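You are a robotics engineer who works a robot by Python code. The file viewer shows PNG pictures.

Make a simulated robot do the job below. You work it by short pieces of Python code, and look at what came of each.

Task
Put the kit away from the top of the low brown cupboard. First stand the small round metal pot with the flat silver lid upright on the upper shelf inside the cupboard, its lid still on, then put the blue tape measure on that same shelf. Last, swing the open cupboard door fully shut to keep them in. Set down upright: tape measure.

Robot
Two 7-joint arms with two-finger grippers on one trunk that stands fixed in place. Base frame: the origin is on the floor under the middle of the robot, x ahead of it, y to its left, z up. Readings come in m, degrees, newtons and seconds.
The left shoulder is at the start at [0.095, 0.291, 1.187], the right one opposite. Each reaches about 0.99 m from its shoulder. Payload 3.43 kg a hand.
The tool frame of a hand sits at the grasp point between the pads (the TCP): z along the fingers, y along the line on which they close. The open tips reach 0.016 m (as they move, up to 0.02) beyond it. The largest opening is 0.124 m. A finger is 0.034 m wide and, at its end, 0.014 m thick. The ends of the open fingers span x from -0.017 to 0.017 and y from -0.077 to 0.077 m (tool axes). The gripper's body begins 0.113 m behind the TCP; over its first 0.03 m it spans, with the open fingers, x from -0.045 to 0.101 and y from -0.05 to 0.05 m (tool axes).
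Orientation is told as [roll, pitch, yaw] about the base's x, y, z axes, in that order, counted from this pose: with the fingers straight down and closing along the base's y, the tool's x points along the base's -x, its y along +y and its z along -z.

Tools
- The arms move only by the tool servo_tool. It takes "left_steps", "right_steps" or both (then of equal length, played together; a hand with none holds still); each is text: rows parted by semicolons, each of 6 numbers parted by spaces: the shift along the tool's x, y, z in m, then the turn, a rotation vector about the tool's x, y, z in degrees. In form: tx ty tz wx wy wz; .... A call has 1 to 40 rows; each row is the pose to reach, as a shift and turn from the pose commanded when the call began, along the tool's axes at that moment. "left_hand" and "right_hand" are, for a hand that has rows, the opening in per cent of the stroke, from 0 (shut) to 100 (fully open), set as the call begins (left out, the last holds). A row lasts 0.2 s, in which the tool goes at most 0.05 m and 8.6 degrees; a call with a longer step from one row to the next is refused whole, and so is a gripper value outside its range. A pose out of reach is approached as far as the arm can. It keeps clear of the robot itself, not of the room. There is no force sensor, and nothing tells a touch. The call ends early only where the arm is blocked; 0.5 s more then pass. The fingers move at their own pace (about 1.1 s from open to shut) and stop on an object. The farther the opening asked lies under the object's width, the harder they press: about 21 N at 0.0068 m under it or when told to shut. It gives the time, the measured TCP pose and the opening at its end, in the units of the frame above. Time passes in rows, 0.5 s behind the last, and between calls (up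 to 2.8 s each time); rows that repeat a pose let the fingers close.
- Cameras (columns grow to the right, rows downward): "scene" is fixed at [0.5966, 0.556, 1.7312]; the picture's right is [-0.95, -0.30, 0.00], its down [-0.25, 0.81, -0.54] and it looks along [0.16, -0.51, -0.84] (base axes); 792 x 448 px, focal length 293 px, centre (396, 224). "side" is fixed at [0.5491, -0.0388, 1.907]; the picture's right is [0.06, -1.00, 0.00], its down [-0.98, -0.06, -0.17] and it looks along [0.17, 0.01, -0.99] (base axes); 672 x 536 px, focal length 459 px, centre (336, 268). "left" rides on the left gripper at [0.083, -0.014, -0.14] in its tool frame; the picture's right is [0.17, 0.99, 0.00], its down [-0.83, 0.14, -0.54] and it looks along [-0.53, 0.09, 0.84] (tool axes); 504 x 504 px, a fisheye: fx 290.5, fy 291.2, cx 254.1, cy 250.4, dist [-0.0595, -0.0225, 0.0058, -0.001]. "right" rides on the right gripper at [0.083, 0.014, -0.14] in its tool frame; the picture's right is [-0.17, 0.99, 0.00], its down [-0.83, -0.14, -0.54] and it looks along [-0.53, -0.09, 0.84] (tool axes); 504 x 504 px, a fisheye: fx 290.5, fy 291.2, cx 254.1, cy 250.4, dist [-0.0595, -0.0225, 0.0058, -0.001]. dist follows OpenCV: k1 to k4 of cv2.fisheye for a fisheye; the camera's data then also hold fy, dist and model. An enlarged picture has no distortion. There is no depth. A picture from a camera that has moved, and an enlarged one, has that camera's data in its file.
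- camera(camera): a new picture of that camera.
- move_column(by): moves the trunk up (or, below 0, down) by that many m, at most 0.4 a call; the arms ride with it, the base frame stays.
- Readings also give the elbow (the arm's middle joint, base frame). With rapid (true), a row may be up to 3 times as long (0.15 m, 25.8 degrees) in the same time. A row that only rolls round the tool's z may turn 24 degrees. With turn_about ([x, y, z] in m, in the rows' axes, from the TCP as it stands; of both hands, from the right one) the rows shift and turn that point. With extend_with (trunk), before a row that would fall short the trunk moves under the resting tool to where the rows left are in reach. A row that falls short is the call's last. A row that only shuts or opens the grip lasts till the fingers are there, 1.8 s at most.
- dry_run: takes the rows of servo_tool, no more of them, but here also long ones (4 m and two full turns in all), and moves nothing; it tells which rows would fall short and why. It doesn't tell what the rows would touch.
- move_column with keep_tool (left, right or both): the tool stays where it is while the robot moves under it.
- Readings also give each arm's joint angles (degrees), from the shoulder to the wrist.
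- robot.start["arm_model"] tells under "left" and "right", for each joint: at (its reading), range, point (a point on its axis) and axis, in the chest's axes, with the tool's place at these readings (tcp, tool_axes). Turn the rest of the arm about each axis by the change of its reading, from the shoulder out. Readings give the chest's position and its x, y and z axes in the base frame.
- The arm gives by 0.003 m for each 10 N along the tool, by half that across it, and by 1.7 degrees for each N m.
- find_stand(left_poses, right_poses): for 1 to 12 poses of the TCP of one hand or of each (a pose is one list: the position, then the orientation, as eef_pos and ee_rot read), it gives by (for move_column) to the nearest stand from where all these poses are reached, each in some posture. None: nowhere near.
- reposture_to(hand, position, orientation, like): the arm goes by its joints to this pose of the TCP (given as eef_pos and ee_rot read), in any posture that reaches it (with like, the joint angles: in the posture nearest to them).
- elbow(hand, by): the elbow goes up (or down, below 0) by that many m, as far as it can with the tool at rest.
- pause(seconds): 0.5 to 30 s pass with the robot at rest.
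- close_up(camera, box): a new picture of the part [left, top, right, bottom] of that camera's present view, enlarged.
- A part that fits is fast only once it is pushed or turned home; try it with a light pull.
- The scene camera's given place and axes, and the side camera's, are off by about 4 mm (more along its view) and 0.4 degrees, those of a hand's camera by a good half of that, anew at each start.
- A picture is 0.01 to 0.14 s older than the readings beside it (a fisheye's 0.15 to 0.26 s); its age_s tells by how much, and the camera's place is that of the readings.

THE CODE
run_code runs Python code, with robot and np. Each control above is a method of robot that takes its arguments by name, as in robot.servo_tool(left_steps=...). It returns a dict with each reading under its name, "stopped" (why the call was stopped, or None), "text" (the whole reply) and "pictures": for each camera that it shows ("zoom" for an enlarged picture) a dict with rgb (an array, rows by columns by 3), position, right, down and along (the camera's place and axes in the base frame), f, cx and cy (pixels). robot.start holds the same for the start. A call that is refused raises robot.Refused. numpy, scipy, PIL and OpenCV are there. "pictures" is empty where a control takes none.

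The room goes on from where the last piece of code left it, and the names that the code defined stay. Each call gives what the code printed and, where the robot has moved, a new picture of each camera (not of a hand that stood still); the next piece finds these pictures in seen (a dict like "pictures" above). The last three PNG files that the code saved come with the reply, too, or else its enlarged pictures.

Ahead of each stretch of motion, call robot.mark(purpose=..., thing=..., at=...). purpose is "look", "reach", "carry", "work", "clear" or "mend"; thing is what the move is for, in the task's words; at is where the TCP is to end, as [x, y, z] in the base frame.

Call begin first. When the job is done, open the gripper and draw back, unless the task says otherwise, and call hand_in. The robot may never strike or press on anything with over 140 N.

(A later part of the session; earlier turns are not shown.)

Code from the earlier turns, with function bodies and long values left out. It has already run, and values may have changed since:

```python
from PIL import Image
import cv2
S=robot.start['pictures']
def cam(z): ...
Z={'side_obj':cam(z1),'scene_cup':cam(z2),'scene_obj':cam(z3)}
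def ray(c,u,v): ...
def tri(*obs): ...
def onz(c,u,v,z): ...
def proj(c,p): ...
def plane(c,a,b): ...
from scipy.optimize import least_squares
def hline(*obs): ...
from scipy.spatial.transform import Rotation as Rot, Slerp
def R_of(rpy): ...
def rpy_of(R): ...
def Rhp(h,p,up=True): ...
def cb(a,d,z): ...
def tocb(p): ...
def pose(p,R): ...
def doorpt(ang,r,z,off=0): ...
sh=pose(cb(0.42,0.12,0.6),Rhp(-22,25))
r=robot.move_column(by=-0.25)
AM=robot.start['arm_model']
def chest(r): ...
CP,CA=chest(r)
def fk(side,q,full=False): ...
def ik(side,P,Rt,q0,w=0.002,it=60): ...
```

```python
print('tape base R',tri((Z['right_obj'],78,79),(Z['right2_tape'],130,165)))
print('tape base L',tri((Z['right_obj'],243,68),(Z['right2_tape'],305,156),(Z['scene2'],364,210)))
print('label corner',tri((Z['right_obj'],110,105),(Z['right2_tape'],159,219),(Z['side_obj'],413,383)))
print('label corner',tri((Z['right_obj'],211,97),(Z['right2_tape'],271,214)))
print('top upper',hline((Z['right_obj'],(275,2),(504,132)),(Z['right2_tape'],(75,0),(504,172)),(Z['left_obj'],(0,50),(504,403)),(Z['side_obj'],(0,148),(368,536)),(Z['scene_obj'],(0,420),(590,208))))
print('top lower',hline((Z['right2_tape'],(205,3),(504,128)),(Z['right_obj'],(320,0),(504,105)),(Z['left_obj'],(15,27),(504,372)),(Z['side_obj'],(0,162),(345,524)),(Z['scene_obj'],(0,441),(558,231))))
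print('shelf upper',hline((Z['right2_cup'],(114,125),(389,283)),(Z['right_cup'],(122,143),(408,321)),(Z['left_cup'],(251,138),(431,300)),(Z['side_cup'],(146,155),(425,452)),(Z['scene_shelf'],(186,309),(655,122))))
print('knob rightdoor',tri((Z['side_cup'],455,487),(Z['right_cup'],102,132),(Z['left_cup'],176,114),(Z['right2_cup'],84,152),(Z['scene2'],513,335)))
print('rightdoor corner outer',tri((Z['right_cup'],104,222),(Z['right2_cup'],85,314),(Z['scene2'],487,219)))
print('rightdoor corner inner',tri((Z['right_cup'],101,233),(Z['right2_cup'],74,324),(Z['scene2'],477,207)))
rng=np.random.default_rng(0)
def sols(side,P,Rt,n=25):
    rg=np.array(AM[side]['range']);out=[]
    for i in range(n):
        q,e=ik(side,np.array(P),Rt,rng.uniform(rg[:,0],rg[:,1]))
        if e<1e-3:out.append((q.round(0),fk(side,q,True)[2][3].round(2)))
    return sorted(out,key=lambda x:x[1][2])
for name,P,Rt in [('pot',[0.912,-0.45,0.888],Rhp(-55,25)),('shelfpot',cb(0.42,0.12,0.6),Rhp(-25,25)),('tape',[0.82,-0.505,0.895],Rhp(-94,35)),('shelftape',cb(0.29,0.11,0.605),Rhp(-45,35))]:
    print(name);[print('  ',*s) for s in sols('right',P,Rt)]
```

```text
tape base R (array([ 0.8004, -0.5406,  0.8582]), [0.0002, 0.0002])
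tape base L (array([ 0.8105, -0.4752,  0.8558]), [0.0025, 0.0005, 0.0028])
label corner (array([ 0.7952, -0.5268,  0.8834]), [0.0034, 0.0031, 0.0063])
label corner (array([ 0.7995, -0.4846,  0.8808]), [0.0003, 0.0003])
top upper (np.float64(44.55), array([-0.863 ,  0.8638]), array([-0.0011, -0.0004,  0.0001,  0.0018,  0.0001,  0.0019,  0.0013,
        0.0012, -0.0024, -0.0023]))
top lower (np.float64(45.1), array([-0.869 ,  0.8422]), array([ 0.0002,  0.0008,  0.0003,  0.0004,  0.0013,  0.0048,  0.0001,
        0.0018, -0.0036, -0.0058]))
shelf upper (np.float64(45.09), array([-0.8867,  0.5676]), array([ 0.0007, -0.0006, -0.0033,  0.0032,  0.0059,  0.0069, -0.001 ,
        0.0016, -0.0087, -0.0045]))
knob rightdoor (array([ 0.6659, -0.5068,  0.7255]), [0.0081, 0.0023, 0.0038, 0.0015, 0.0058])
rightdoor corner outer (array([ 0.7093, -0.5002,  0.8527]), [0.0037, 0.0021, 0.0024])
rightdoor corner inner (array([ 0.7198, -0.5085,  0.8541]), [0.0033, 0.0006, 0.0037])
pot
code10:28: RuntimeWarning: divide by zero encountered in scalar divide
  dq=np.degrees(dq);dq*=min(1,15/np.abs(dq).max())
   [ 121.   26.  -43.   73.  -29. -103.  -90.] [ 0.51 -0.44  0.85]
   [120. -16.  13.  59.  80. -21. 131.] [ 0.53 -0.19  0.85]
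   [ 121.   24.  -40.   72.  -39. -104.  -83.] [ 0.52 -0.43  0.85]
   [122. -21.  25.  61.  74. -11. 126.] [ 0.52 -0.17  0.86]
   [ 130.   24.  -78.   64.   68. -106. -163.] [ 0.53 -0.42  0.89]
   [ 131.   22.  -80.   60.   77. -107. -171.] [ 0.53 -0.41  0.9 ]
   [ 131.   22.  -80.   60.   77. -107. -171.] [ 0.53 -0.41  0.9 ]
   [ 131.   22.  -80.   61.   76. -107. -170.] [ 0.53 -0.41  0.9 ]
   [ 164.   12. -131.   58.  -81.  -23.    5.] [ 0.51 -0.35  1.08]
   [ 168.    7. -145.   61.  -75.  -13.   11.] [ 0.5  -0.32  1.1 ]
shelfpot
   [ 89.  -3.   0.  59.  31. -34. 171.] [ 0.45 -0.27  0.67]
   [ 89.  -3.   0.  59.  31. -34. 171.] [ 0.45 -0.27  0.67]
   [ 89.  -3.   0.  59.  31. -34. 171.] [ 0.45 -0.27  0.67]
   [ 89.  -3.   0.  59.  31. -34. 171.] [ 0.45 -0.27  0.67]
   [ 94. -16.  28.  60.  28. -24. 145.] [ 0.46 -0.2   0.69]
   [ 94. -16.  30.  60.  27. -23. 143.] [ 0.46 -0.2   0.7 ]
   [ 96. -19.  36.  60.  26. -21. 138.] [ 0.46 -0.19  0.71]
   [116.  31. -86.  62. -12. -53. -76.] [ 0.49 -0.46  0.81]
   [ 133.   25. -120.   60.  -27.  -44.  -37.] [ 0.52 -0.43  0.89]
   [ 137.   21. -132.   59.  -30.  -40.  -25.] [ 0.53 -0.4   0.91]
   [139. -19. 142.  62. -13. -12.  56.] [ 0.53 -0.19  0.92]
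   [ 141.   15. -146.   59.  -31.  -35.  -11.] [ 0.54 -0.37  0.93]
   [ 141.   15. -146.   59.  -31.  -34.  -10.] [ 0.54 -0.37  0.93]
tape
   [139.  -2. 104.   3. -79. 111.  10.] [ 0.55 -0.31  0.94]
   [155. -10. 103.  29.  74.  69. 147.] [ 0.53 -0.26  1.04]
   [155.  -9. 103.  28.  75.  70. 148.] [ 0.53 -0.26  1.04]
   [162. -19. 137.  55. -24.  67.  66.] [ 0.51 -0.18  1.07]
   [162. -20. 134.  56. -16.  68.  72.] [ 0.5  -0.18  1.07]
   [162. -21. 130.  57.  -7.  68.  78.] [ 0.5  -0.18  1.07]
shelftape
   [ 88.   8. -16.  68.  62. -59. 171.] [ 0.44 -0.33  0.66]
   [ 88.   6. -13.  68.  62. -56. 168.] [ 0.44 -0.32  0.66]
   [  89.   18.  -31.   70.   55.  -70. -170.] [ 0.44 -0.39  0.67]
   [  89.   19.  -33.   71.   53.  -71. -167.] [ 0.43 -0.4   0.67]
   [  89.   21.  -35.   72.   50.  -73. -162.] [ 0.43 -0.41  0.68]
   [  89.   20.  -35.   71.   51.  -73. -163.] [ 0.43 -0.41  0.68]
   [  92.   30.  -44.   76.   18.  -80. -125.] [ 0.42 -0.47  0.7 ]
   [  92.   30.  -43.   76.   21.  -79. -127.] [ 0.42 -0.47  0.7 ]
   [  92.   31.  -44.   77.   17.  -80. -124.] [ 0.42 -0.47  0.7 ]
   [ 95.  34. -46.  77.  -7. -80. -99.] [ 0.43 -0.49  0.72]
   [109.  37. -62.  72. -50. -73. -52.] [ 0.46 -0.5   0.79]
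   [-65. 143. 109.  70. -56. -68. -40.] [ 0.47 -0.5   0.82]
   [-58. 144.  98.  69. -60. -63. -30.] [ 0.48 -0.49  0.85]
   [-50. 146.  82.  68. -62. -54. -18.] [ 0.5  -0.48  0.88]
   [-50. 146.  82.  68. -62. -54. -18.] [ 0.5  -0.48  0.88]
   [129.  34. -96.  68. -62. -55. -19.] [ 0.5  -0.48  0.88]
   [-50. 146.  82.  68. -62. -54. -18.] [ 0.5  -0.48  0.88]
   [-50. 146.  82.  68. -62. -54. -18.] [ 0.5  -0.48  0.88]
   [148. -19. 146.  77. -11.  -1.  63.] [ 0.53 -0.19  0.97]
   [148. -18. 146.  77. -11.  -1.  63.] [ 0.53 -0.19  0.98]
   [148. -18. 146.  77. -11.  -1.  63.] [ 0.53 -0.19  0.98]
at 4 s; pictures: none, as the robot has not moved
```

```python
cur={s:(np.array(r[s+'_eef_pos']),R_of(r[s+'_ee_rot'])) for s in('left','right')}
def rows(side,poses,base=None):
    P0,Rb=base or cur[side]
    return '; '.join(' '.join('%.5f'%x for x in np.r_[Rb.T@(np.array(P)-P0),Rot.from_matrix(Rb.T@Rt).as_rotvec(degrees=True)]) for P,Rt in poses)
pot=np.array([0.912,-0.45,0.888])
for h,p,up in [(-55,25,True),(-45,25,True),(-45,35,True),(-50,45,False),(-50,55,False)]:
    Rt=Rhp(h,p,up)
    mid=(np.array([0.62,-0.36,0.93]),Rot.from_euler('z',60,degrees=True).as_matrix()@Rhp(0,80,False)) if up else (np.array([0.62,-0.36,0.93]),Rhp(-20,70,False))
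    d=robot.dry_run(right_steps=rows('right',[mid,(pot-0.12*Rt[:,2],Rt),(pot,Rt)]))
    print(h,p,up,d['text'],[k for k in d])
```

```text
-55 25 True right hand would fall short: row 2, 3 (row 2: joint 2, 5 at its end (1 is at the shoulder); short by 0.21 m and 90.0 degrees; another posture of the arm reaches the last pose; with extend_with the robot looks for a place from which the rows are in reach) ['stopped', 'text', 'right hand would fall short', 'pictures']
-45 25 True right hand would fall short: row 2, 3 (row 2: joint 2, 5 at its end (1 is at the shoulder); short by 0.194 m and 95.0 degrees; another posture of the arm reaches the last pose; with extend_with the robot looks for a place from which the rows are in reach) ['stopped', 'text', 'right hand would fall short', 'pictures']
-45 35 True right hand would fall short: row 2, 3 (row 2: joint 2, 5 at its end (1 is at the shoulder); short by 0.202 m and 89.0 degrees; another posture of the arm reaches the last pose; with extend_with the robot looks for a place from which the rows are in reach) ['stopped', 'text', 'right hand would fall short', 'pictures']
-50 45 False right hand would fall short: row 2, 3 (row 2: joint 2, 5, 7 at its end (1 is at the shoulder); short by 0.178 m and 29.0 degrees; another posture of the arm reaches the last pose; with extend_with the robot looks for a place from which the rows are in reach) ['stopped', 'text', 'right hand would fall short', 'pictures']
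-50 55 False right hand would fall short: row 2, 3 (row 2: joint 2, 5 at its end (1 is at the shoulder); short by 0.183 m and 24.0 degrees; another posture of the arm reaches the last pose; with extend_with the robot looks for a place from which the rows are in reach) ['stopped', 'text', 'right hand would fall short', 'pictures']
at 4 s; pictures: scene, side
```

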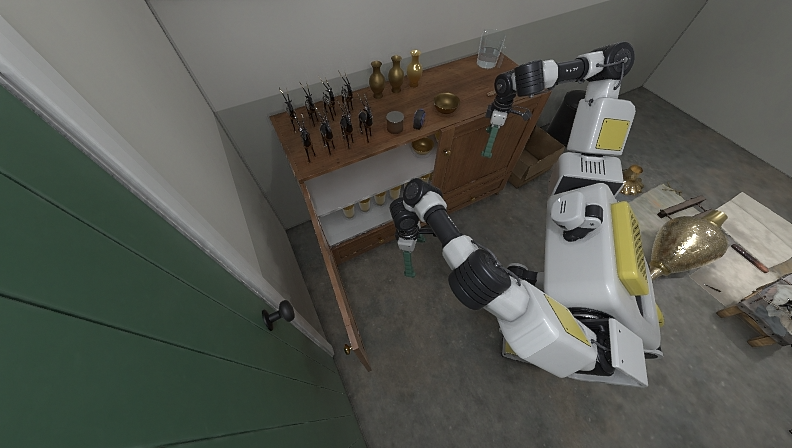

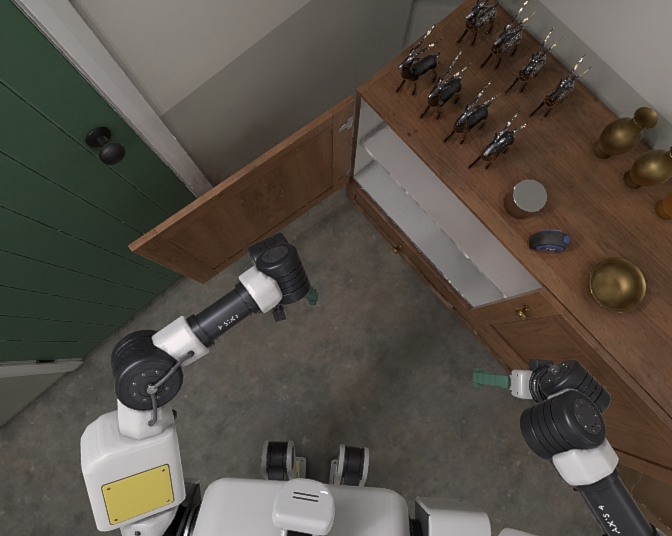

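```python
def margin(side,q):
    rg=np.array(AM[side]['range']);return float(np.min(np.minimum(q-rg[:,0],rg[:,1]-q)))
def ikc(side,P,Rt,q0,k=0.0):
    # IK with soft joint-limit avoidance
    rg=np.array(AM[side]['range']);q0=np.array(q0,float)
    def res(q):
        p,R_=fk(side,q)
        lim=np.maximum(0,15-np.minimum(q-rg[:,0],rg[:,1]-q))
        return np.r_[1000*(P-p),300*Rot.from_matrix(Rt@R_.T).as_rotvec(),0.02*(q-q0),k*lim]
    s=least_squares(res,np.clip(q0,rg[:,0]+.1,rg[:,1]-.1),bounds=(rg[:,0],rg[:,1]),max_nfev=30)
    return s.x,np.linalg.norm(s.fun[:6])/1000
def interp(way,step=0.04,dstep=7.5):
    out=[]
    for (P0,Ra),(P1,Rb) in zip(way[:-1],way[1:]):
        P0=np.array(P0);P1=np.array(P1);rv=Rot.from_matrix(Ra.T@Rb).as_rotvec()
        n=max(1,int(np.ceil(max(np.linalg.norm(P1-P0)/step,np.degrees(np.linalg.norm(rv))/dstep))))
        for i in range(1,n+1):out.append((P0+(P1-P0)*i/n,Ra@Rot.from_rotvec(rv*i/n).as_matrix()))
    return out
def follow(side,way,q,k=0.03,show=True):
    q=np.array(q,float);res=[]
    for j in range(len(way)-1):
        me=0
        for P,Rt in interp(way[j:j+2],0.05,12):
            q,e=ikc(side,P,Rt,q,k);me=max(me,e);res.append(q)
        if show:print('   ',j+1,q.round(0),'err %.3f marg %.0f'%(me,margin(side,q)),fk(side,q,True)[2][3].round(2))
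    return res
tape=np.array([0.82,-0.507,0.895])
def W(hp=-55,pp=25,ht=-94,pt=35):
    Rp=Rhp(hp,pp);Rt=Rhp(ht,pt)
    return [(pot-0.14*Rp[:,2],Rp),(pot,Rp),(cb(0.35,-0.10,0.91),Rhp(-40,pp)),(cb(0.37,-0.10,0.66),Rhp(-30,pp)),(cb(0.41,0.12,0.6),Rhp(-25,pp)),(cb(0.35,-0.08,0.66),Rhp(-30,pp)),(cb(0.3,-0.10,0.92),Rhp((ht-30)/2,pt)),(tape-0.08*Rt[:,2],Rt),(tape,Rt),(cb(0.28,-0.10,0.92),Rhp((ht-30)/2,pt)),(cb(0.27,-0.10,0.67),Rhp(-35,pt)),(cb(0.28,0.11,0.605),Rhp(-35,pt))]
for q0 in ([115,25,-42,90,-20,-100,-88],[115,-12,15,90,60,-21,131],[160,15,-125,80,-70,-23,5],[150,-15,135,80,0,30,70]):
    print(q0);w=W();q,e=ikc('right',*w[0],q0,0.03);print('  ',q.round(0),e);follow('right',w,q)
```

```text
[115, 25, -42, 90, -20, -100, -88]
   [ 125.   24.  -55.   86.   -0. -115. -111.] 0.03619453698691583
    1 [ 122.   28.  -53.   75.    0. -103. -111.] err 0.005 marg 12 [ 0.51 -0.45  0.86]
    2 [ 113.   28.  -50.  109.    0. -115. -115.] err 0.036 marg 0 [ 0.5  -0.45  0.81]
    3 [105.  35. -76. 107.  -1. -99. -88.] err 0.021 marg 16 [ 0.45 -0.49  0.76]
    4 [108.  32. -73.  64.  -4. -55. -93.] err 0.000 marg 55 [ 0.47 -0.47  0.77]
    5 [104.  39. -74. 108.  -2. -96. -88.] err 0.000 marg 19 [ 0.44 -0.51  0.76]
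    6 [ 113.   27.  -45.   99.   -0. -115. -109.] err 0.128 marg 0 [ 0.5  -0.45  0.81]
    7 [ 143.   -4.  -76.    2.   57. -115. -150.] err 0.125 marg 0 [ 0.54 -0.23  0.98]
    8 [ 139.    1.  -79.    2.   76. -115. -167.] err 0.009 marg 0 [ 0.55 -0.27  0.95]
    9 [ 143.  -14.  -75.    2.   72. -115. -172.] err 0.140 marg 0 [ 0.52 -0.16  0.98]
    10 [ 116.  -23.  -25.    2.   83.  -46. -172.] err 0.213 marg 0 [ 0.5  -0.13  0.83]
    11 [ 119.   -1.   -4.    2.   44.  -29. -172.] err 0.199 marg 0 [ 0.54 -0.28  0.84]
[115, -12, 15, 90, 60, -21, 131]
   [114. -23.   5.  76.  84. -19. 122.] 0.06295657627563478
    1 [121. -18.  18.  60.  78. -17. 129.] err 0.028 marg 5 [ 0.53 -0.18  0.86]
    2 [ 94. -23.  -9. 103.  84. -30. 112.] err 0.077 marg 0 [ 0.45 -0.14  0.71]
    3 [ 71. -17. -17. 102.  75. -37. 134.] err 0.061 marg 6 [ 0.35 -0.17  0.61]
    4 [ 89.  -7.  10.  61.  30. -32. 162.] err 0.000 marg 10 [ 0.44 -0.25  0.66]
    5 [ 71. -14. -15. 103.  73. -40. 134.] err 0.000 marg 9 [ 0.35 -0.19  0.6 ]
    6 [100. -23.   0.  96.  84. -18. 118.] err 0.147 marg 0 [ 0.47 -0.14  0.74]
    7 [161. -14. 119.  31.  59.  85. 136.] err 0.063 marg 9 [ 0.51 -0.23  1.07]
    8 [155. -11. 101.  33.  71.  67. 144.] err 0.000 marg 12 [ 0.53 -0.25  1.04]
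    9 [164. -23. 112.  33.  84.  68. 139.] err 0.116 marg 0 [ 0.49 -0.17  1.09]
    10 [ 72. -23.  -3. 116.  84. -40. 109.] err 0.188 marg 0 [ 0.35 -0.14  0.62]
    11 [ 85.  -7.  15.  79.  49. -47. 143.] err 0.000 marg 16 [ 0.43 -0.25  0.65]
[160, 15, -125, 80, -70, -23, 5]
   [ 170.   -7. -147.   54.  -84.    0.   13.] 0.050852847008094504
    1 [ 165.   10. -137.   59.  -79.  -19.    8.] err 0.025 marg 5 [ 0.51 -0.34  1.09]
    2 [ 170.   16. -122.   92.  -84.  -29.   19.] err 0.083 marg 0 [ 0.49 -0.37  1.12]
    3 [ 156.    2. -142.  101.  -80.  -41.   47.] err 0.058 marg 4 [ 0.53 -0.29  1.03]
    4 [ 140.   20. -137.   62.  -30.  -39.  -19.] err 0.000 marg 10 [ 0.53 -0.4   0.93]
    5 [ 152.   11. -135.  102.  -84.  -47.   42.] err 0.000 marg 0 [ 0.54 -0.34  1.01]
    6 [ 170.   -7. -147.   61.  -84.   11.   23.] err 0.108 marg 0 [ 0.49 -0.23  1.11]
    7 [ 170.    6. -147.   52.  -84.    9.   24.] err 0.120 marg 0 [ 0.5  -0.31  1.12]
    8 [ 170.   13. -147.   57.  -84.    5.   26.] err 0.106 marg 0 [ 0.49 -0.36  1.11]
    9 [ 170.   -5. -147.   63.  -84.   10.   24.] err 0.120 marg 0 [ 0.49 -0.24  1.12]
    10 [ 163.   15. -140.  117.  -80.  -35.   48.] err 0.101 marg 4 [ 0.51 -0.37  1.07]
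    11 [ 148.   33. -135.   80.  -46.  -39.   -9.] err 0.000 marg 12 [ 0.49 -0.48  0.97]
[150, -15, 135, 80, 0, 30, 70]
   [146. -19. 146.   2. -84.  66.  -9.] 0.07495927731563816
    1 [140. -10. 147.   2. -63.  58.  10.] err 0.071 marg 0 [ 0.55 -0.24  0.92]
    2 [146. -23. 147.   2. -84.  71. -15.] err 0.150 marg 0 [ 0.52 -0.16  0.96]
    3 [114. -23. 147.   2. -67.  36.  23.] err 0.181 marg 0 [ 0.49 -0.16  0.76]
    4 [116.  -3. 147.   2. -24.  21.  39.] err 0.156 marg 0 [ 0.51 -0.29  0.77]
    5 [113. -23. 147.   2. -69.  36.  22.] err 0.178 marg 0 [ 0.48 -0.16  0.76]
    6 [147. -23. 115.  14. -84. 107.  -9.] err 0.175 marg 0 [ 0.52 -0.17  0.98]
    7 [152. -17. 128.  27. -63.  89.  27.] err 0.067 marg 6 [ 0.53 -0.2   1.01]
    8 [146.  -9. 136.  19. -79.  80.  13.] err 0.000 marg 5 [ 0.54 -0.25  0.97]
    9 [157. -23. 147.  25. -84.  80.  -7.] err 0.122 marg 0 [ 0.51 -0.16  1.03]
    10 [121. -23. 147.   2. -84.  60.  -0.] err 0.214 marg 0 [ 0.5  -0.16  0.8 ]
    11 [119.   1. 147.   2. -24.  42.  39.] err 0.204 marg 0 [ 0.52 -0.31  0.79]
at 4 s; pictures: none, as the robot has not moved
```

```python
print('bowl top',tri((S['side'],617.5,284.5),(Z['scene2'],511,57)))
print([onz(Z['scene2'],*uv,0.92) for uv in[(442,58),(581,58),(511,16),(511,98)]])
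qc=np.array(r['right_joint angles'])
def segd(p,a,b):
    t=np.clip((p-a)@(b-a)/((b-a)@(b-a)),0,1);return np.linalg.norm(p-a-t*(b-a))
for P,h,p in [([0.70,-0.33,1.0],-10,25),([0.62,-0.36,0.98],10,30),([0.78,-0.34,0.98],-25,25),([0.6,-0.3,1.0],20,40)]:
    P=np.array(P)
    for q0 in ([120,35,-55,100,0,-100,-105],[140,40,-90,100,-60,-70,-30],[100,30,-20,110,-60,-90,-30]):
        q,e=ikc('right',P,Rhp(h,p),q0,0.03)
        tr=np.array([fk('right',qc+(q-qc)*s)[0] for s in np.linspace(0,1,21)])
        print(P,h,p,q.round(0),round(e,3),'dev %.2f minz %.2f maxd %.2f'%(max(segd(x,tr[0],tr[-1]) for x in tr),tr[:,2].min(),max(tocb(x)[1] for x in tr)))
print(tr.round(2))
```

```text
bowl top (array([ 0.7257, -0.6491,  0.904 ]), [0.0044, 0.0044])
[array([ 0.7831, -0.6081,  0.92  ]), array([ 0.6705, -0.6433,  0.92  ]), array([ 0.7396, -0.6835,  0.92  ]), array([ 0.716 , -0.5729,  0.92  ])]
[ 0.7  -0.33  1.  ] -10 25 [  99.   10.   -4.  132.    0. -115. -169.] 0.035 dev 0.21 minz 0.92 maxd 0.04
[ 0.7  -0.33  1.  ] -10 25 [170.  57. -85. 128. -84. -29. -17.] 0.049 dev 0.19 minz 0.82 maxd -0.07
[ 0.7  -0.33  1.  ] -10 25 [170.  57. -85. 128. -84. -29. -17.] 0.049 dev 0.19 minz 0.82 maxd -0.07
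[ 0.62 -0.36  0.98] 10 30 [ 144.   55.  -94.  144.   84. -115. -172.] 0.116 dev 0.24 minz 0.93 maxd -0.02
[ 0.62 -0.36  0.98] 10 30 [170.  72. -70. 138. -84.  -5. -31.] 0.003 dev 0.15 minz 0.87 maxd -0.13
[ 0.62 -0.36  0.98] 10 30 [170.  72. -70. 138. -84.  -5. -31.] 0.003 dev 0.15 minz 0.87 maxd -0.13
[ 0.78 -0.34  0.98] -25 25 [ 108.   23.  -25.  116.    0. -115. -144.] 0.004 dev 0.25 minz 0.93 maxd 0.10
[ 0.78 -0.34  0.98] -25 25 [170.  42. -99. 109. -84. -37.  -8.] 0.056 dev 0.24 minz 0.76 maxd -0.03
[ 0.78 -0.34  0.98] -25 25 [ 108.   22.  -24.  116.   -1. -115. -143.] 0.004 dev 0.25 minz 0.93 maxd 0.10
[ 0.6 -0.3  1. ] 20 40 [ 144.   46.  -94.  144.   84. -115. -172.] 0.168 dev 0.25 minz 0.92 maxd -0.03
[ 0.6 -0.3  1. ] 20 40 [170.  66. -67. 132. -84.   9. -36.] 0.021 dev 0.12 minz 0.89 maxd -0.15
[ 0.6 -0.3  1. ] 20 40 [170.  66. -67. 132. -84.   9. -36.] 0.021 dev 0.12 minz 0.89 maxd -0.15
[[ 0.51 -0.41  0.93]
 [ 0.5  -0.44  0.94]
 [ 0.49 -0.47  0.94]
 [ 0.48 -0.49  0.94]
 [ 0.48 -0.51  0.94]
 [ 0.47 -0.52  0.93]
 [ 0.47 -0.53  0.92]
 [ 0.48 -0.53  0.91]
 [ 0.48 -0.53  0.9 ]
 [ 0.49 -0.52  0.89]
 [ 0.5  -0.51  0.89]
 [ 0.52 -0.49  0.89]
 [ 0.53 -0.48  0.89]
 [ 0.55 -0.45  0.89]
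 [ 0.56 -0.43  0.9 ]
 [ 0.57 -0.41  0.91]
 [ 0.58 -0.39  0.92]
 [ 0.59 -0.36  0.94]
 [ 0.6  -0.34  0.95]
 [ 0.6  -0.32  0.97]
 [ 0.61 -0.3   0.99]]
at 4 s; pictures: none, as the robot has not moved
```

```python
def handsph(P,Rt,gap=0.124):
    L=[]
    for s in(-1,1):
        for z in(0.005,-0.03,-0.06,-0.095):
            y=(gap/2+0.007)*(1+z/0.12)+0.04*(-z/0.12)
            L.append(([0,s*y,z],0.016))
    for z in(-0.14,-0.17):
        for y in(-0.02,0.02):
            for x in(-0.015,0.02):L.append(([x,y,z],0.035))
    L.append(([0.085,0,-0.15],0.032));L.append(([0.055,0,-0.18],0.03));L.append(([0,0,-0.2],0.05))
    return [(P+Rt@np.array(c),rr) for c,rr in L]
def armsph(side,q,gap=0.124):
    P,Rt,pts,_=fk(side,q,True);L=handsph(P,Rt,gap)
    L+=[(pts[5],0.065),(pts[4],0.065),(pts[3],0.085)]
    for s in np.linspace(0.2,0.8,4):L.append((pts[3]+(pts[4]-pts[3])*s,0.05))
    return L
def dbox(p,lo,hi):
    q=np.maximum(np.array(lo)-p,p-np.array(hi));return np.linalg.norm(np.maximum(q,0))+min(q.max(),0)
def dcyl(p,c,rad,z0,z1):
    q=np.array([np.hypot(p[0]-c[0],p[1]-c[1])-rad,max(z0-p[2],p[2]-z1)]);return np.linalg.norm(np.maximum(q,0))+min(q.max(),0)
BOX={'top':([-0.55,0,0.84],[0.8,0.42,0.861]),'rdoor':([-0.55,-0.022,0],[0.15,0.0,0.856]),'knob':([0.09,-0.052,0.705],[0.13,0,0.745]),'shelf':([-0.5,0.015,0.55],[0.78,0.4,0.57]),'lside':([0.78,0,0],[0.8,0.42,0.86]),'low':([-0.55,-0.022,0],[0.8,0.42,0.305]),'antelopes':([0.45,0.05,0.86],[0.78,0.4,1.1])}
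CYL={'bowl':([0.726,-0.649],0.066,0.86,0.91),'pot':([0.912,-0.45],0.0375,0.86,0.921),'tape1':([0.82,-0.49],0.021,0.86,0.93),'tape2':([0.817,-0.526],0.021,0.86,0.93),'bowlin':([0.828,-0.681],0.075,0.57,0.63)}
def clear(L,skip=()):
    best=(9,'')
    for c,rr in L:
        u=tocb(c)
        for k,(lo,hi) in BOX.items():
            if k not in skip:best=min(best,(round(dbox(u,lo,hi)-rr,3),k))
        for k,v in CYL.items():
            if k not in skip:best=min(best,(round(dcyl(c,*v)-rr,3),k))
    return best
for P in ([0.74,-0.30,0.93],[0.70,-0.27,0.93],[0.72,-0.22,0.93],[0.76,-0.27,0.96],[0.66,-0.30,0.93],[0.78,-0.30,1.0]):
  for h,p in [(-20,15),(0,15),(-15,25),(15,20)]:
    P=np.array(P);q,e=ikc('right',P,Rhp(h,p),[120,35,-55,100,0,-100,-105],0.03)
    if e>0.002:continue
    qs=[qc+(q-qc)*s for s in np.linspace(0,1,21)]
    tr=np.array([fk('right',x)[0] for x in qs])
    print(P,h,p,q.round(0),'dev %.2f minz %.2f'%(max(segd(x,tr[0],tr[-1]) for x in tr),tr[:,2].min()),min(clear(armsph('right',x)) for x in qs))
```

```text
[ 0.74 -0.3   0.93] -20 15 [ 107.   37.  -46.  131.    8. -110. -129.] dev 0.21 minz 0.91 (np.float64(-0.016), 'top')
[ 0.74 -0.3   0.93] -15 25 [  98.   20.  -22.  128.    3. -115. -150.] dev 0.22 minz 0.92 (np.float64(0.004), 'rdoor')
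[ 0.74 -0.3   0.93] 15 20 [127.  61. -47. 128. -70. -32. -52.] dev 0.18 minz 0.84 (np.float64(0.003), 'rdoor')
[ 0.7  -0.27  0.93] 0 15 [  95.   32.  -34.  141.   37. -104. -171.] dev 0.19 minz 0.91 (np.float64(0.022), 'rdoor')
[ 0.72 -0.22  0.93] 0 15 [  98.   27.  -38.  136.   23. -103. -157.] dev 0.20 minz 0.90 (np.float64(-0.003), 'rdoor')
[ 0.76 -0.27  0.96] -20 15 [ 112.   30.  -46.  125.    5. -112. -130.] dev 0.24 minz 0.92 (np.float64(-0.013), 'top')
[ 0.76 -0.27  0.96] 0 15 [  91.    1.   -3.  130.   -5.  -99. -172.] dev 0.20 minz 0.91 (np.float64(0.001), 'rdoor')
[ 0.78 -0.3   1.  ] -20 15 [ 111.   28.  -36.  120.    5. -109. -139.] dev 0.24 minz 0.93 (np.float64(-0.005), 'bowl')
[ 0.78 -0.3   1.  ] 0 15 [ 100.  -12.   16.  124.  -27. -101. -172.] dev 0.22 minz 0.93 (np.float64(0.018), 'bowl')
[ 0.78 -0.3   1.  ] -15 25 [ 110.   17.  -23.  117.    8. -115. -157.] dev 0.27 minz 0.93 (np.float64(0.017), 'bowl')
[ 0.78 -0.3   1.  ] 15 20 [138.  55. -49. 116. -74. -28. -56.] dev 0.19 minz 0.87 (np.float64(-0.017), 'rdoor')
at 4 s; pictures: none, as the robot has not moved
```

```python
import time
t0=time.time();cands=[]
rng=np.random.default_rng(1)
while time.time()-t0<50:
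    q=rng.uniform([70,15,-80,100,-60,-108,-160],[145,75,-15,140,50,-50,-50])
    P,Rt=fk('right',q)
    if P[2]<0.88 or P[1]>-0.15 or tocb(P)[1]>-0.08 or P[1]<-0.45:continue
    qs=[qc+(q-qc)*s for s in np.linspace(0,1,13)]
    tr=np.array([fk('right',x)[0] for x in qs])
    dev=max(segd(x,tr[0],tr[-1]) for x in tr)
    if dev>0.17 or tr[:,2].min()<min(tr[0,2],tr[-1,2])-0.04:continue
    c=min(clear(armsph('right',x)) for x in qs)
    z=Rt[:,2];h=np.degrees(np.arctan2(z[1],z[0]));p=np.degrees(np.arcsin(-z[2]))
    cands.append((c[0],q.round(0),P.round(2),round(h),round(p),round(dev,2),round(np.degrees(np.arcsin(Rt[2,1])))))
cands.sort(key=lambda x:-x[0]);print(len(cands))
for c in cands[:25]:print(*c)
```

```text
1191
0.113 [143.  68. -17. 137. -53. -64. -95.] [ 0.47 -0.44  1.39] -18 -51 0.17 9
0.107 [ 133.   74.  -29.  132.   -7.  -54. -160.] [ 0.54 -0.43  1.38] -5 -51 0.15 32
0.106 [143.  71. -45. 130.   9. -51. -78.] [ 0.54 -0.38  1.39] 3 -56 0.15 -17
0.105 [ 140.   70.  -43.  135.   10.  -55. -110.] [ 0.52 -0.36  1.38] 5 -56 0.16 1
0.105 [ 143.   66.  -37.  131.   16.  -71. -108.] [ 0.49 -0.45  1.41] -28 -54 0.16 -21
0.105 [ 129.   72.  -25.  134.    2.  -54. -145.] [ 0.5  -0.42  1.39] -4 -57 0.15 18
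0.105 [ 135.   72.  -40.  139.   48.  -54. -126.] [ 0.42 -0.44  1.4 ] -27 -70 0.17 -13
0.104 [ 138.   68.  -34.  139.  -15.  -60. -155.] [ 0.54 -0.34  1.34] 4 -48 0.16 36
0.104 [ 144.   66.  -37.  138.   21.  -84. -132.] [ 0.46 -0.45  1.38] -32 -48 0.17 -16
0.103 [ 140.   74.  -48.  136.   30.  -62. -146.] [ 0.5  -0.43  1.37] -17 -56 0.15 3
0.103 [ 137.   65.  -18.  135.  -18.  -69. -157.] [ 0.46 -0.45  1.41] -24 -56 0.17 20
0.103 [ 142.   70.  -30.  136.  -39.  -55. -141.] [ 0.55 -0.38  1.34] 2 -42 0.16 44
0.102 [ 140.   67.  -35.  132.  -19.  -55. -154.] [ 0.57 -0.36  1.36] 4 -46 0.16 39
0.102 [136.  66. -22. 137. -46. -65. -75.] [ 0.55 -0.41  1.33] -10 -43 0.16 -4
0.102 [ 132.   73.  -37.  138.    4.  -70. -102.] [ 0.56 -0.43  1.32] -17 -44 0.15 -12
0.101 [ 140.   66.  -38.  132.   -7.  -77. -123.] [ 0.56 -0.44  1.35] -25 -43 0.16 1
0.101 [ 144.   63.  -47.  135.   17.  -72. -130.] [ 0.54 -0.38  1.37] -13 -49 0.16 -3
0.101 [142.  62. -34. 137.  11. -89. -55.] [ 0.49 -0.45  1.37] -34 -43 0.17 -46
0.101 [ 142.   63.  -44.  129.   -2.  -52. -108.] [ 0.59 -0.33  1.37] 9 -49 0.17 5
0.1 [ 123.   74.  -38.  139.   32.  -63. -107.] [ 0.54 -0.44  1.31] -16 -49 0.14 -22
0.1 [ 141.   62.  -30.  125.   -8.  -57. -109.] [ 0.53 -0.41  1.44] -8 -55 0.17 -4
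0.1 [141.  64. -45. 128.  39. -52. -73.] [ 0.49 -0.42  1.43] -20 -66 0.16 -24
0.1 [143.  66. -49. 138.  25. -73. -93.] [ 0.53 -0.38  1.35] -14 -49 0.16 -28
0.1 [ 143.   62.  -40.  139.   47.  -74. -159.] [ 0.44 -0.43  1.4 ] -27 -57 0.17 -10
0.1 [143.  64. -52. 128.  31. -70. -97.] [ 0.58 -0.43  1.37] -22 -46 0.15 -33
at 4 s; pictures: none, as the robot has not moved
```

```python
for c in [c for c in cands if c[2][2]<1.06 and abs(c[6])<25][:20]:print(*c)
print()
for c in [c for c in cands if c[2][2]<1.15 and abs(c[6])<15][:10]:print(*c)
```

```text
0.061 [  89.   34.  -23.  139.   37.  -75. -152.] [ 0.71 -0.35  1.04] -6 -12 0.09 -24
0.057 [  98.   60.  -55.  140.   49.  -52. -160.] [ 0.7  -0.32  1.04] 3 -24 0.11 8
0.054 [  98.   30.  -17.  135.   15.  -97. -143.] [ 0.72 -0.36  1.04] -12 2 0.13 -20
0.049 [ 108.   51.  -45.  139.   36.  -94. -153.] [ 0.71 -0.36  1.03] -12 -1 0.11 -1
0.037 [  95.   53.  -46.  140.   32.  -67. -140.] [ 0.72 -0.29  1.  ] 2 -11 0.12 -6
0.034 [  82.   61.  -17.  139.   -4.  -53. -105.] [ 0.7  -0.34  1.04] 6 -17 0.12 -8
0.031 [  99.   50.  -33.  137.   20.  -89. -143.] [ 0.72 -0.38  1.03] -15 -4 0.1 -1
0.03 [ 112.   54.  -59.  135.   37.  -73. -125.] [ 0.74 -0.3   1.03] -2 -12 0.13 -17
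0.027 [  89.   29.  -38.  133.   38.  -71. -150.] [ 0.76 -0.24  0.96] 3 -5 0.13 -21
0.025 [ 126.   57.  -68.  133.   28.  -89. -123.] [ 0.74 -0.35  1.05] -15 -6 0.15 -9
0.025 [  87.   36.  -25.  138.   24.  -86. -151.] [ 0.73 -0.33  0.97] -7 2 0.11 -10
0.025 [  96.   28.  -44.  137.   38.  -82. -154.] [ 0.73 -0.18  0.97] 9 0 0.16 -15
0.022 [  94.   19.  -33.  130.   25.  -72. -150.] [ 0.76 -0.18  1.02] 9 -9 0.17 -19
0.02 [ 103.   37.  -46.  127.   25.  -60. -138.] [ 0.77 -0.21  1.05] 8 -17 0.16 -9
0.017 [ 104.   34.  -30.  134.    5. -100. -156.] [ 0.73 -0.31  1.03] -13 2 0.17 14
0.013 [ 113.   65.  -64.  137.   32.  -76. -126.] [ 0.73 -0.37  0.99] -9 -7 0.12 -6
0.011 [  89.   33.  -20.  136.    3.  -78. -138.] [ 0.74 -0.3   1.01] -3 -5 0.13 -7
0.009 [107.  74. -53. 140.   7. -55. -97.] [ 0.71 -0.33  1.01] 7 -12 0.13 -8
0.009 [ 75.  75. -27. 139.  -6. -54. -74.] [ 0.71 -0.38  0.89] 2 2 0.09 -24
0.007 [  93.   43.  -34.  135.   16.  -74. -155.] [ 0.75 -0.3   1.  ] -2 -6 0.13 12

0.075 [  96.   67.  -32.  139.   40.  -66. -146.] [ 0.66 -0.44  1.13] -14 -26 0.11 -3
0.057 [  98.   60.  -55.  140.   49.  -52. -160.] [ 0.7  -0.32  1.04] 3 -24 0.11 8
0.057 [ 107.   44.  -47.  133.   39.  -58. -148.] [ 0.72 -0.27  1.13] 4 -29 0.13 -7
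0.056 [ 110.   50.  -57.  137.   37.  -56. -137.] [ 0.71 -0.23  1.09] 12 -26 0.14 -6
0.056 [ 129.   53.  -73.  138.   36.  -54. -138.] [ 0.67 -0.18  1.14] 21 -30 0.15 9
0.055 [ 109.   40.  -36.  139.   24.  -82. -142.] [ 0.69 -0.28  1.13] -1 -18 0.15 -10
0.054 [  93.   55.  -29.  134.   26.  -59. -139.] [ 0.72 -0.38  1.1 ] -5 -25 0.1 -4
0.05 [  96.   21.  -34.  131.   23.  -53. -151.] [ 0.72 -0.16  1.11] 15 -28 0.16 -10
0.05 [ 124.   46.  -62.  139.   42.  -81. -144.] [ 0.69 -0.23  1.11] 4 -16 0.16 -5
0.049 [ 108.   51.  -45.  139.   36.  -94. -153.] [ 0.71 -0.36  1.03] -12 -1 0.11 -1
at 4 s; pictures: none, as the robot has not moved
```

```python
from scipy.optimize import minimize
def ev(q):
    P,Rt=fk('right',q);qs=[qc+(q-qc)*s for s in np.linspace(0,1,15)]
    tr=np.array([fk('right',x)[0] for x in qs]);dev=max(segd(x,tr[0],tr[-1]) for x in tr)
    cl=[clear(armsph('right',x))[0] for x in qs]
    z=Rt[:,2];h=np.degrees(np.arctan2(z[1],z[0]));p=np.degrees(np.arcsin(-z[2]));ro=np.degrees(np.arcsin(Rt[2,1]))
    return P,h,p,ro,dev,min(cl),tr[:,2].min()
def cost(q):
    P,h,p,ro,dev,c,mz=ev(q)
    return -min(c,0.06)*10+5*max(0,dev-0.16)+0.004*abs(p-10)+0.002*abs(ro)+1.0*abs(P[2]-0.97)+0.5*abs(P[1]+0.33)+0.05*max(0,5-margin('right',q))+5*max(0,0.9-mz)
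best=np.array([98,35,-25,136,25,-100,-150.]);bc=cost(best);t0=time.time()
while time.time()-t0<35:
    q=best+rng.normal(0,rng.choice([1,3,6]),7);c=cost(q)
    if c<bc:best,bc=q,c
print(best.round(0),ev(best))
ims=[]
for cn,box in (('scene',[460,50,560,170]),('side',[450,320,650,480])):
    c=cam(robot.close_up(camera=cn,box=box));im=c['rgb'].copy()
    for p,rr in armsph('right',qc):
        uv=proj(c,p);cv2.circle(im,tuple(int(x) for x in uv),int(rr*c['f']/((p-c['position'])@c['along'])),(255,0,0),1)
    Image.fromarray(im).save(cn+'_m.png')
```

```text
[  87.   24.   -9.  139.   29.  -98. -158.] (array([ 0.70967957, -0.3813636 ,  0.97089002]), np.float64(-8.557588279012972), np.float64(8.837611648453963), np.float64(-26.490725712550447), np.float64(0.1561377887490501), np.float64(0.06), np.float64(0.9159657473802125))
at 4 s; pictures: scene_m.png, side_m.png
```

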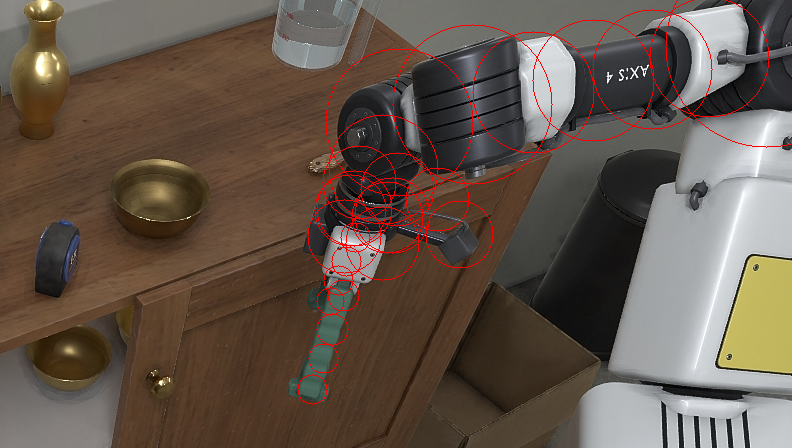

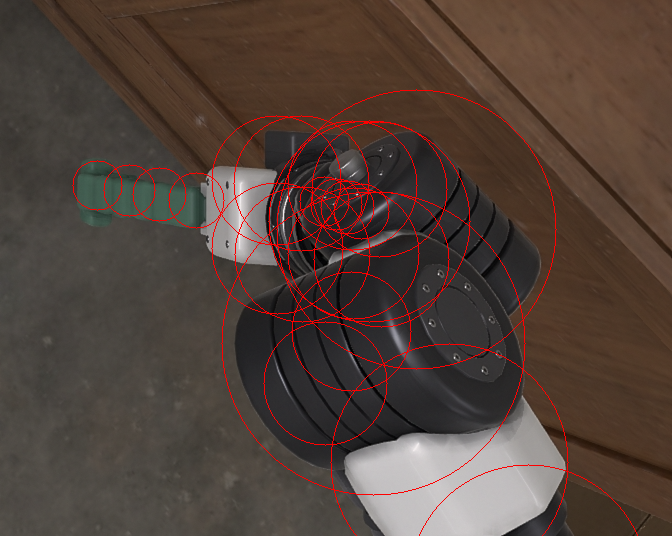

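```python
qe=np.array([87,24,-9,139,29,-98,-158.]);Pe,Re=fk('right',qe)
Rp=Rhp(-47,22)
w=[(Pe,Re),(pot-0.075*Rp[:,2]+[0,0,0.02],Rhp(-40,20)),(pot,Rp),(pot-0.06*Rp[:,2]+[0,0,0.005],Rhp(-43,22)),(cb(0.36,-0.085,0.90),Rhp(-22,22)),(cb(0.40,-0.085,0.66),Rhp(-28,22)),(cb(0.45,0.115,0.6),Rhp(-25,22)),(cb(0.38,-0.07,0.66),Rhp(-25,22)),(cb(0.2,-0.09,0.9),Rhp(-5,22)),(tape,Rhp(-5,22)),(cb(0.25,-0.10,0.91),Rhp(-15,22)),(cb(0.28,-0.09,0.67),Rhp(-32,22)),(cb(0.30,0.11,0.605),Rhp(-32,22))]
qs=follow('right',w,qe)
print([ (round(clear(armsph('right',q,0.09),skip=('pot','tape1','tape2'))[0],3)) for q in qs])
```

```text
1 [ 117.   33.  -49.   98.    5. -104. -123.] err 0.000 marg 11 [ 0.49 -0.48  0.84]
    2 [ 118.   32.  -53.   83.    6.  -97. -119.] err 0.000 marg 18 [ 0.49 -0.47  0.84]
    3 [ 117.   32.  -50.   94.    6. -104. -122.] err 0.000 marg 11 [ 0.49 -0.48  0.84]
    4 [ 105.   29.  -42.  116.    8. -106. -134.] err 0.000 marg 9 [ 0.47 -0.46  0.77]
    5 [111.  34. -86. 101.   7. -94. -90.] err 0.000 marg 21 [ 0.47 -0.48  0.79]
    6 [111.  25. -78.  56.   1. -54. -92.] err 0.000 marg 48 [ 0.49 -0.43  0.78]
    7 [110.  39. -84. 105.   5. -89. -90.] err 0.000 marg 26 [ 0.45 -0.51  0.79]
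    8 [  97.  -23.   40.  137.  -51. -108. -172.] err 0.042 marg 0 [ 0.46 -0.16  0.72]
    9 [ 116.  -10.   66.  104.  -78.  -98. -166.] err 0.035 marg 6 [ 0.53 -0.25  0.81]
    10 [  96.  -20.   32.  134.  -62. -111. -152.] err 0.000 marg 3 [ 0.46 -0.17  0.71]
    11 [  80.   29.  -31.  117.  -71. -107.  -53.] err 0.000 marg 8 [ 0.38 -0.47  0.66]
    12 [ 129.   43. -110.   82.  -25.  -63.  -43.] err 0.000 marg 37 [ 0.46 -0.53  0.88]
[np.float64(0.078), np.float64(0.066), np.float64(0.061), np.float64(0.055), np.float64(0.033), np.float64(0.009), np.float64(0.023), np.float64(0.037), np.float64(0.031), np.float64(0.032), np.float64(0.055), np.float64(0.045), np.float64(0.057), np.float64(0.086), np.float64(0.085), np.float64(0.088), np.float64(0.07), np.float64(0.048), np.float64(0.036), np.float64(0.024), np.float64(0.012), np.float64(0.024), np.float64(0.036), np.float64(0.048), np.float64(0.064), np.float64(0.08), np.float64(0.078), np.float64(0.088), np.float64(0.077), np.float64(0.051), np.float64(0.036), np.float64(0.037), np.float64(0.047), np.float64(0.023), np.float64(0.02), np.float64(0.017), np.float64(0.016), np.float64(0.02), np.float64(0.024), np.float64(0.034), np.float64(0.068), np.float64(0.054), np.float64(0.06), np.float64(0.07), np.float64(0.074), np.float64(0.079), np.float64(0.069), np.float64(0.057), np.float64(0.043), np.float64(0.03), np.float64(0.017)]
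at 4 s; pictures: none, as the robot has not moved
```

```python
q=np.array([110,39,-84,105,5,-89,-90.])
for pt in (8,12,16):
    print(pt)
    Rt=Rhp(-5,pt)
    w=[(cb(0.38,-0.07,0.66),Rhp(-25,22)),(cb(0.2,-0.09,0.80),Rhp(-10,10)),(tape-0.075*Rt[:,2]+[0,0,0.005],Rhp(-5,pt-3)),(tape,Rt),(cb(0.27,-0.095,0.91),Rhp(-10,pt)),(cb(0.28,-0.09,0.67),Rhp(-28,pt)),(cb(0.30,0.11,0.605),Rhp(-32,pt))]
    qs=follow('right',w,q)
    print(min(clear(armsph('right',x,0.1),skip=('pot','tape1','tape2')) for x in qs))
```

```text
8
    1 [ 170.   47. -139.  141.  -84.  -82.   26.] err 0.001 marg 0 [ 0.41 -0.56  1.06]
    2 [ 160.   88. -110.  127.  -12.  -43.  -82.] err 0.047 marg 10 [ 0.21 -0.67  0.93]
    3 [ 155.   78. -109.  114.  -12.  -39.  -79.] err 0.000 marg 15 [ 0.27 -0.66  0.95]
    4 [ 170.   50. -113.  135.  -84.  -64.    6.] err 0.004 marg 0 [ 0.4  -0.56  1.07]
    5 [ 155.   15. -147.  111.  -84.  -63.   52.] err 0.067 marg 0 [ 0.53 -0.37  1.02]
    6 [ 140.   24. -147.   77.  -38.  -68.    2.] err 0.044 marg 0 [ 0.52 -0.43  0.92]
(np.float64(-0.008), 'rdoor')
12
    1 [ 170.   47. -139.  141.  -84.  -82.   26.] err 0.001 marg 0 [ 0.41 -0.56  1.06]
    2 [ 159.   87. -103.  126.  -26.  -41.  -72.] err 0.026 marg 11 [ 0.21 -0.67  0.94]
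    3 [ 155.   77. -103.  113.  -23.  -37.  -73.] err 0.000 marg 15 [ 0.28 -0.66  0.96]
    4 [ 170.   51. -109.  135.  -84.  -57.    3.] err 0.003 marg 0 [ 0.39 -0.57  1.07]
    5 [ 156.   13. -147.  113.  -84.  -58.   54.] err 0.052 marg 0 [ 0.53 -0.36  1.03]
    6 [ 142.   24. -147.   79.  -39.  -63.    2.] err 0.030 marg 0 [ 0.52 -0.43  0.94]
(np.float64(-0.019), 'top')
16
    1 [ 170.   47. -139.  141.  -84.  -82.   26.] err 0.001 marg 0 [ 0.41 -0.56  1.06]
    2 [160.  85. -98. 124. -38. -38. -65.] err 0.027 marg 10 [ 0.23 -0.67  0.95]
    3 [154.  76. -99. 111. -32. -35. -69.] err 0.000 marg 16 [ 0.28 -0.66  0.96]
    4 [ 170.   51. -106.  133.  -84.  -51.    0.] err 0.002 marg 0 [ 0.39 -0.57  1.07]
    5 [ 158.   12. -147.  115.  -84.  -54.   55.] err 0.036 marg 0 [ 0.53 -0.35  1.04]
    6 [ 143.   27. -143.   80.  -37.  -60.   -4.] err 0.016 marg 4 [ 0.51 -0.45  0.94]
(np.float64(-0.018), 'top')
at 4 s; pictures: none, as the robot has not moved
```

```python
def upd(x):
    global r,CP,CA
    r=x;CP,CA=chest(r);print(r['text'])
robot.mark(purpose='reach',thing='small round metal pot',at=[float(x) for x in Pe.round(3)])
upd(robot.reposture_to(hand='right',position=[float(x) for x in Pe],orientation=[float(x) for x in rpy_of(Re)],like=[float(x) for x in qe]))
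cur['right']=(Pe,Re)
```

```text
time_s: 7.4
left_eef_pos: [0.6641, 0.0957, 0.7947]
left_ee_rot: [0.2, 11.4, 0.1]
left_finger_gap: 0.124
left_joint angles: [169.5, 1.4, -120.1, 69.4, -83.7, 51.2, 148.3]
left_elbow: [0.4925, 0.272, 1.1253]
right_eef_pos: [0.7059, -0.3813, 0.9755]
right_ee_rot: [-73.2, 61.8, 96.3]
right_finger_gap: 0.1239
right_joint angles: [19.9, 128.2, 44.4, 138.8, -63.1, -51.9, 21.3]
right_elbow: [0.296, -0.5784, 1.1468]
trunk travel left (down, up): [-0.089, 0.502]
chest position: [0.1479, 0.0001, 0.9399]
chest axes: [[0.6945, 0.0002, -0.7195], [0.0, 1.0, 0.0002], [0.7195, -0.0002, 0.6945]]
at 7 s; pictures: scene, right, side
```

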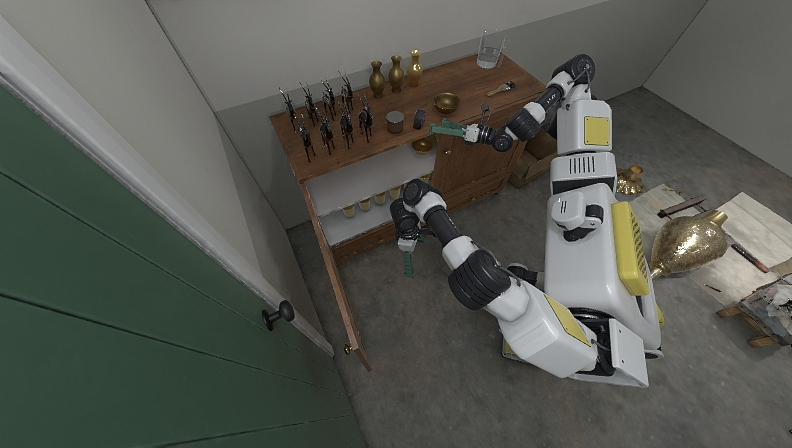

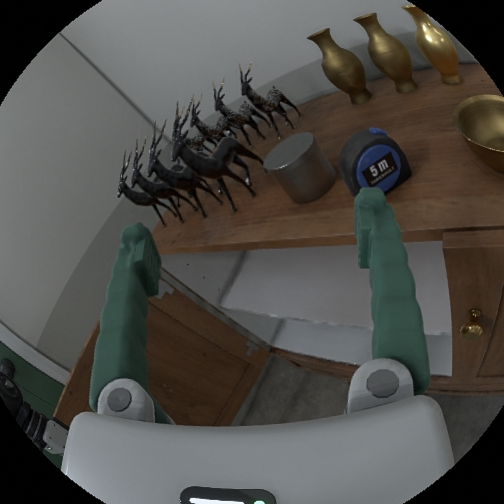

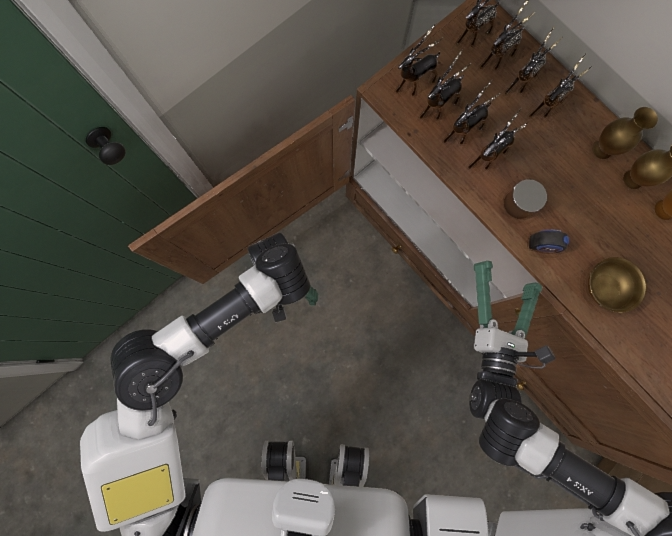

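```python
qn=np.array(r['right_joint angles'])
qs=[qc+(qe-qc)*s for s in np.linspace(0,1,21)];tr=np.array([fk('right',x)[0] for x in qs])
print('timed dev old plan',np.linalg.norm(tr-np.linspace(tr[0],tr[-1],21),axis=1).max())
qs=[qc+(qn-qc)*s for s in np.linspace(0,1,21)];tr=np.array([fk('right',x)[0] for x in qs])
print('timed dev done',np.linalg.norm(tr-np.linspace(tr[0],tr[-1],21),axis=1).max())
for name,P,hs in [('pot',pot,[(-45,20),(-35,20),(-45,10),(-25,20),(-10,45),(0,45)]),('shelf',cb(0.40,0.10,0.6),[(-25,20),(-10,20),(0,20)]),('shelf2',cb(0.28,0.10,0.6),[(-25,20),(-10,20)]),('tape',tape,[(-5,20),(-5,35)])]:
    for h,p in hs:
        out=min((ikc('right',P,Rhp(h,p),q0,0.0) for q0 in([-20,140,60,90,-60,-50,0],[-50,146,82,68,-62,-54,-18],[-60,146,130,80,0,-90,-100],[0,146,30,60,-70,-20,20])),key=lambda x:x[1])
        print(name,h,p,out[0].round(0),round(out[1],3))
Z['r3_obj']=cam(robot.close_up(camera='right',box=[255,90,425,260]))
Z['r3_cup']=cam(robot.close_up(camera='right',box=[190,190,490,420]))
```

```text
timed dev old plan 0.17241255612297138
timed dev done 0.08368355214412372
pot -45 20 [ -63.  146.  129.   85.   -7.  -95. -109.] 0.0
pot -35 20 [-30. 143.  87.  81. -77. -58. -22.] 0.0
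pot -45 10 [-56. 141. 109.  87.  -4. -93. -97.] 0.0
pot -25 20 [-12. 140.  57.  91. -55. -43. -23.] 0.0
pot -10 45 [  0. 147.  38.  76. -44.   6. -36.] 0.0
pot 0 45 [  2. 145.  33.  76. -34.  13. -43.] 0.0
shelf -25 20 [-66. 145.  90.  70.   0. -59. -81.] 0.0
shelf -10 20 [-66. 138.  88.  74.   4. -42. -87.] 0.0
shelf 0 20 [-66. 135.  88.  74.   4. -28. -90.] 0.0
shelf2 -25 20 [-31. 147.  29.  89. -20. -57. -17.] 0.0
shelf2 -10 20 [-66. 122.  82.  90.  10. -41. -88.] 0.0
tape -5 20 [-34. 106.  95. 109. -43. -33. -66.] 0.0
tape -5 35 [-28. 114.  99.  98. -67. -22. -60.] 0.0
at 7 s; pictures: 120_zoom.png, 121_zoom.png
```

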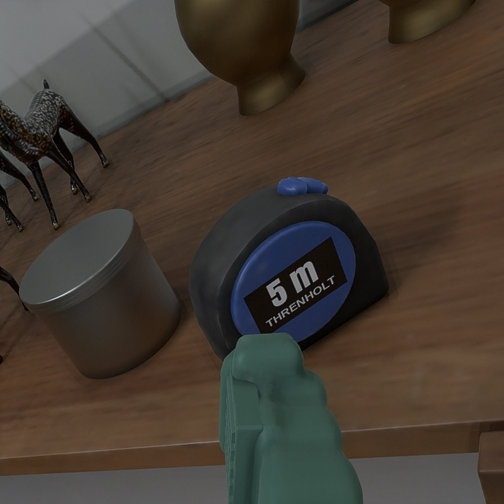

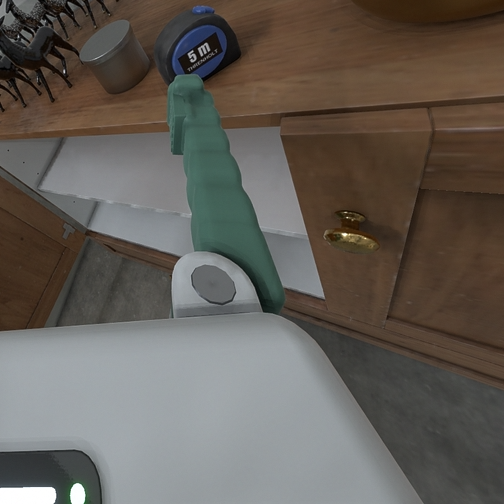

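```python
print('lid',tri((Z['r3_obj'],77,257),(Z['right_obj'],345,358),(Z['left_obj'],121,346)))
print('lid',tri((Z['r3_obj'],77,257),(Z['right_obj'],345,358)))
print('tape base R',tri((Z['right_obj'],78,79),(Z['right2_tape'],130,165),(Z['r3_obj'],389,291)))
print('label',tri((Z['right_obj'],211,97),(Z['right2_tape'],271,214),(Z['r3_obj'],262,335)))
print('label',tri((Z['right_obj'],110,105),(Z['right2_tape'],159,219),(Z['r3_obj'],347,278)))
print('top upper',hline((Z['r3_obj'],(0,459),(504,421)),(Z['right_obj'],(275,2),(504,132)),(Z['right2_tape'],(75,0),(504,172)),(Z['left_obj'],(0,50),(504,403))))
print('shelf',hline((Z['r3_cup'],(39,191),(306,234)),(Z['right2_cup'],(114,125),(389,283)),(Z['right_cup'],(122,143),(408,321)),(Z['left_cup'],(251,138),(431,300)),(Z['side_cup'],(146,155),(425,452)),(Z['scene_shelf'],(186,309),(655,122))))
def draw(c,curves,name,scale=1.5):
    im=cv2.resize(c['rgb'],None,fx=scale,fy=scale,interpolation=cv2.INTER_CUBIC)
    for cu in curves:
        uv=np.array([(proj(c,p)+0.0)*scale for p in cu]);cv2.polylines(im,[np.round(uv*16).astype(np.int32)],False,(255,0,0),1,cv2.LINE_AA,4)
    Image.fromarray(im).save(name)
def circ(c,rad,z): return [[c[0]+rad*np.cos(t),c[1]+rad*np.sin(t),z] for t in np.linspace(0,2*np.pi,50)]
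cv=[circ([0.912,-0.45],0.0375,0.921),circ([0.912,-0.45],0.0365,0.859)]
draw(Z['r3_obj'],cv,'a.png');draw(Z['right_obj'],cv,'b.png')
for h,p in [(-45,20),(-45,12),(-40,18),(-35,20)]:
    Rp=Rhp(h,p)
    w=[(pot-0.075*Rp[:,2]+[0,0,0.02],Rhp(h+5,p-3)),(pot,Rp),(pot-0.06*Rp[:,2]+[0,0,0.005],Rhp(h+4,p)),(cb(0.34,-0.085,0.90),Rhp(-15,p)),(cb(0.36,-0.085,0.66),Rhp(-12,p)),(cb(0.42,0.11,0.6),Rhp(-12,p))]
    print(h,p,robot.dry_run(right_steps=rows('right',w))['text'])
```

```text
lid (array([ 0.9144, -0.45  ,  0.9196]), [0.0025, 0.0015, 0.0012])
lid (array([ 0.9047, -0.4493,  0.9257]), [0.0011, 0.0011])
tape base R (array([ 0.8002, -0.5407,  0.86  ]), [0.0011, 0.0015, 0.0025])
label (array([ 0.7995, -0.4848,  0.8826]), [0.0013, 0.0016, 0.0028])
label (array([ 0.797 , -0.5247,  0.8823]), [0.0012, 0.0016, 0.0026])
top upper (np.float64(44.96), array([-0.8694,  0.8595]), array([-0.0017, -0.0008,  0.0007,  0.0008, -0.0001,  0.0009, -0.    ,
        0.0002]))
shelf (np.float64(45.22), array([-0.8867,  0.569 ]), array([ 0.0036, -0.0017,  0.0011, -0.0011, -0.0031,  0.0021,  0.0065,
        0.0064, -0.0022,  0.0018, -0.0092, -0.0039]))
-45 20 right hand would fall short: row 1, 2, 3, 4 (row 1: joint 2, 5 at its end (1 is at the shoulder); short by 0.062 m and 15.0 degrees; another posture of the arm reaches the last pose; with extend_with the robot looks for a place from which the rows are in reach)
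-45 12 right hand would fall short: row 1, 2, 3, 4, 5 (row 1: joint 2, 5 at its end (1 is at the shoulder); short by 0.079 m and 19.0 degrees; another posture of the arm reaches the last pose; with extend_with the robot looks for a place from which the rows are in reach)
-40 18 right hand would fall short: row 1, 2, 3, 4 (row 1: joint 2, 5 at its end (1 is at the shoulder); short by 0.033 m and 7.0 degrees; another posture of the arm reaches the last pose; with extend_with the robot looks for a place from which the rows are in reach)
-35 20 every row is in reach
at 7 s; pictures: scene, side, a.png, b.png
```

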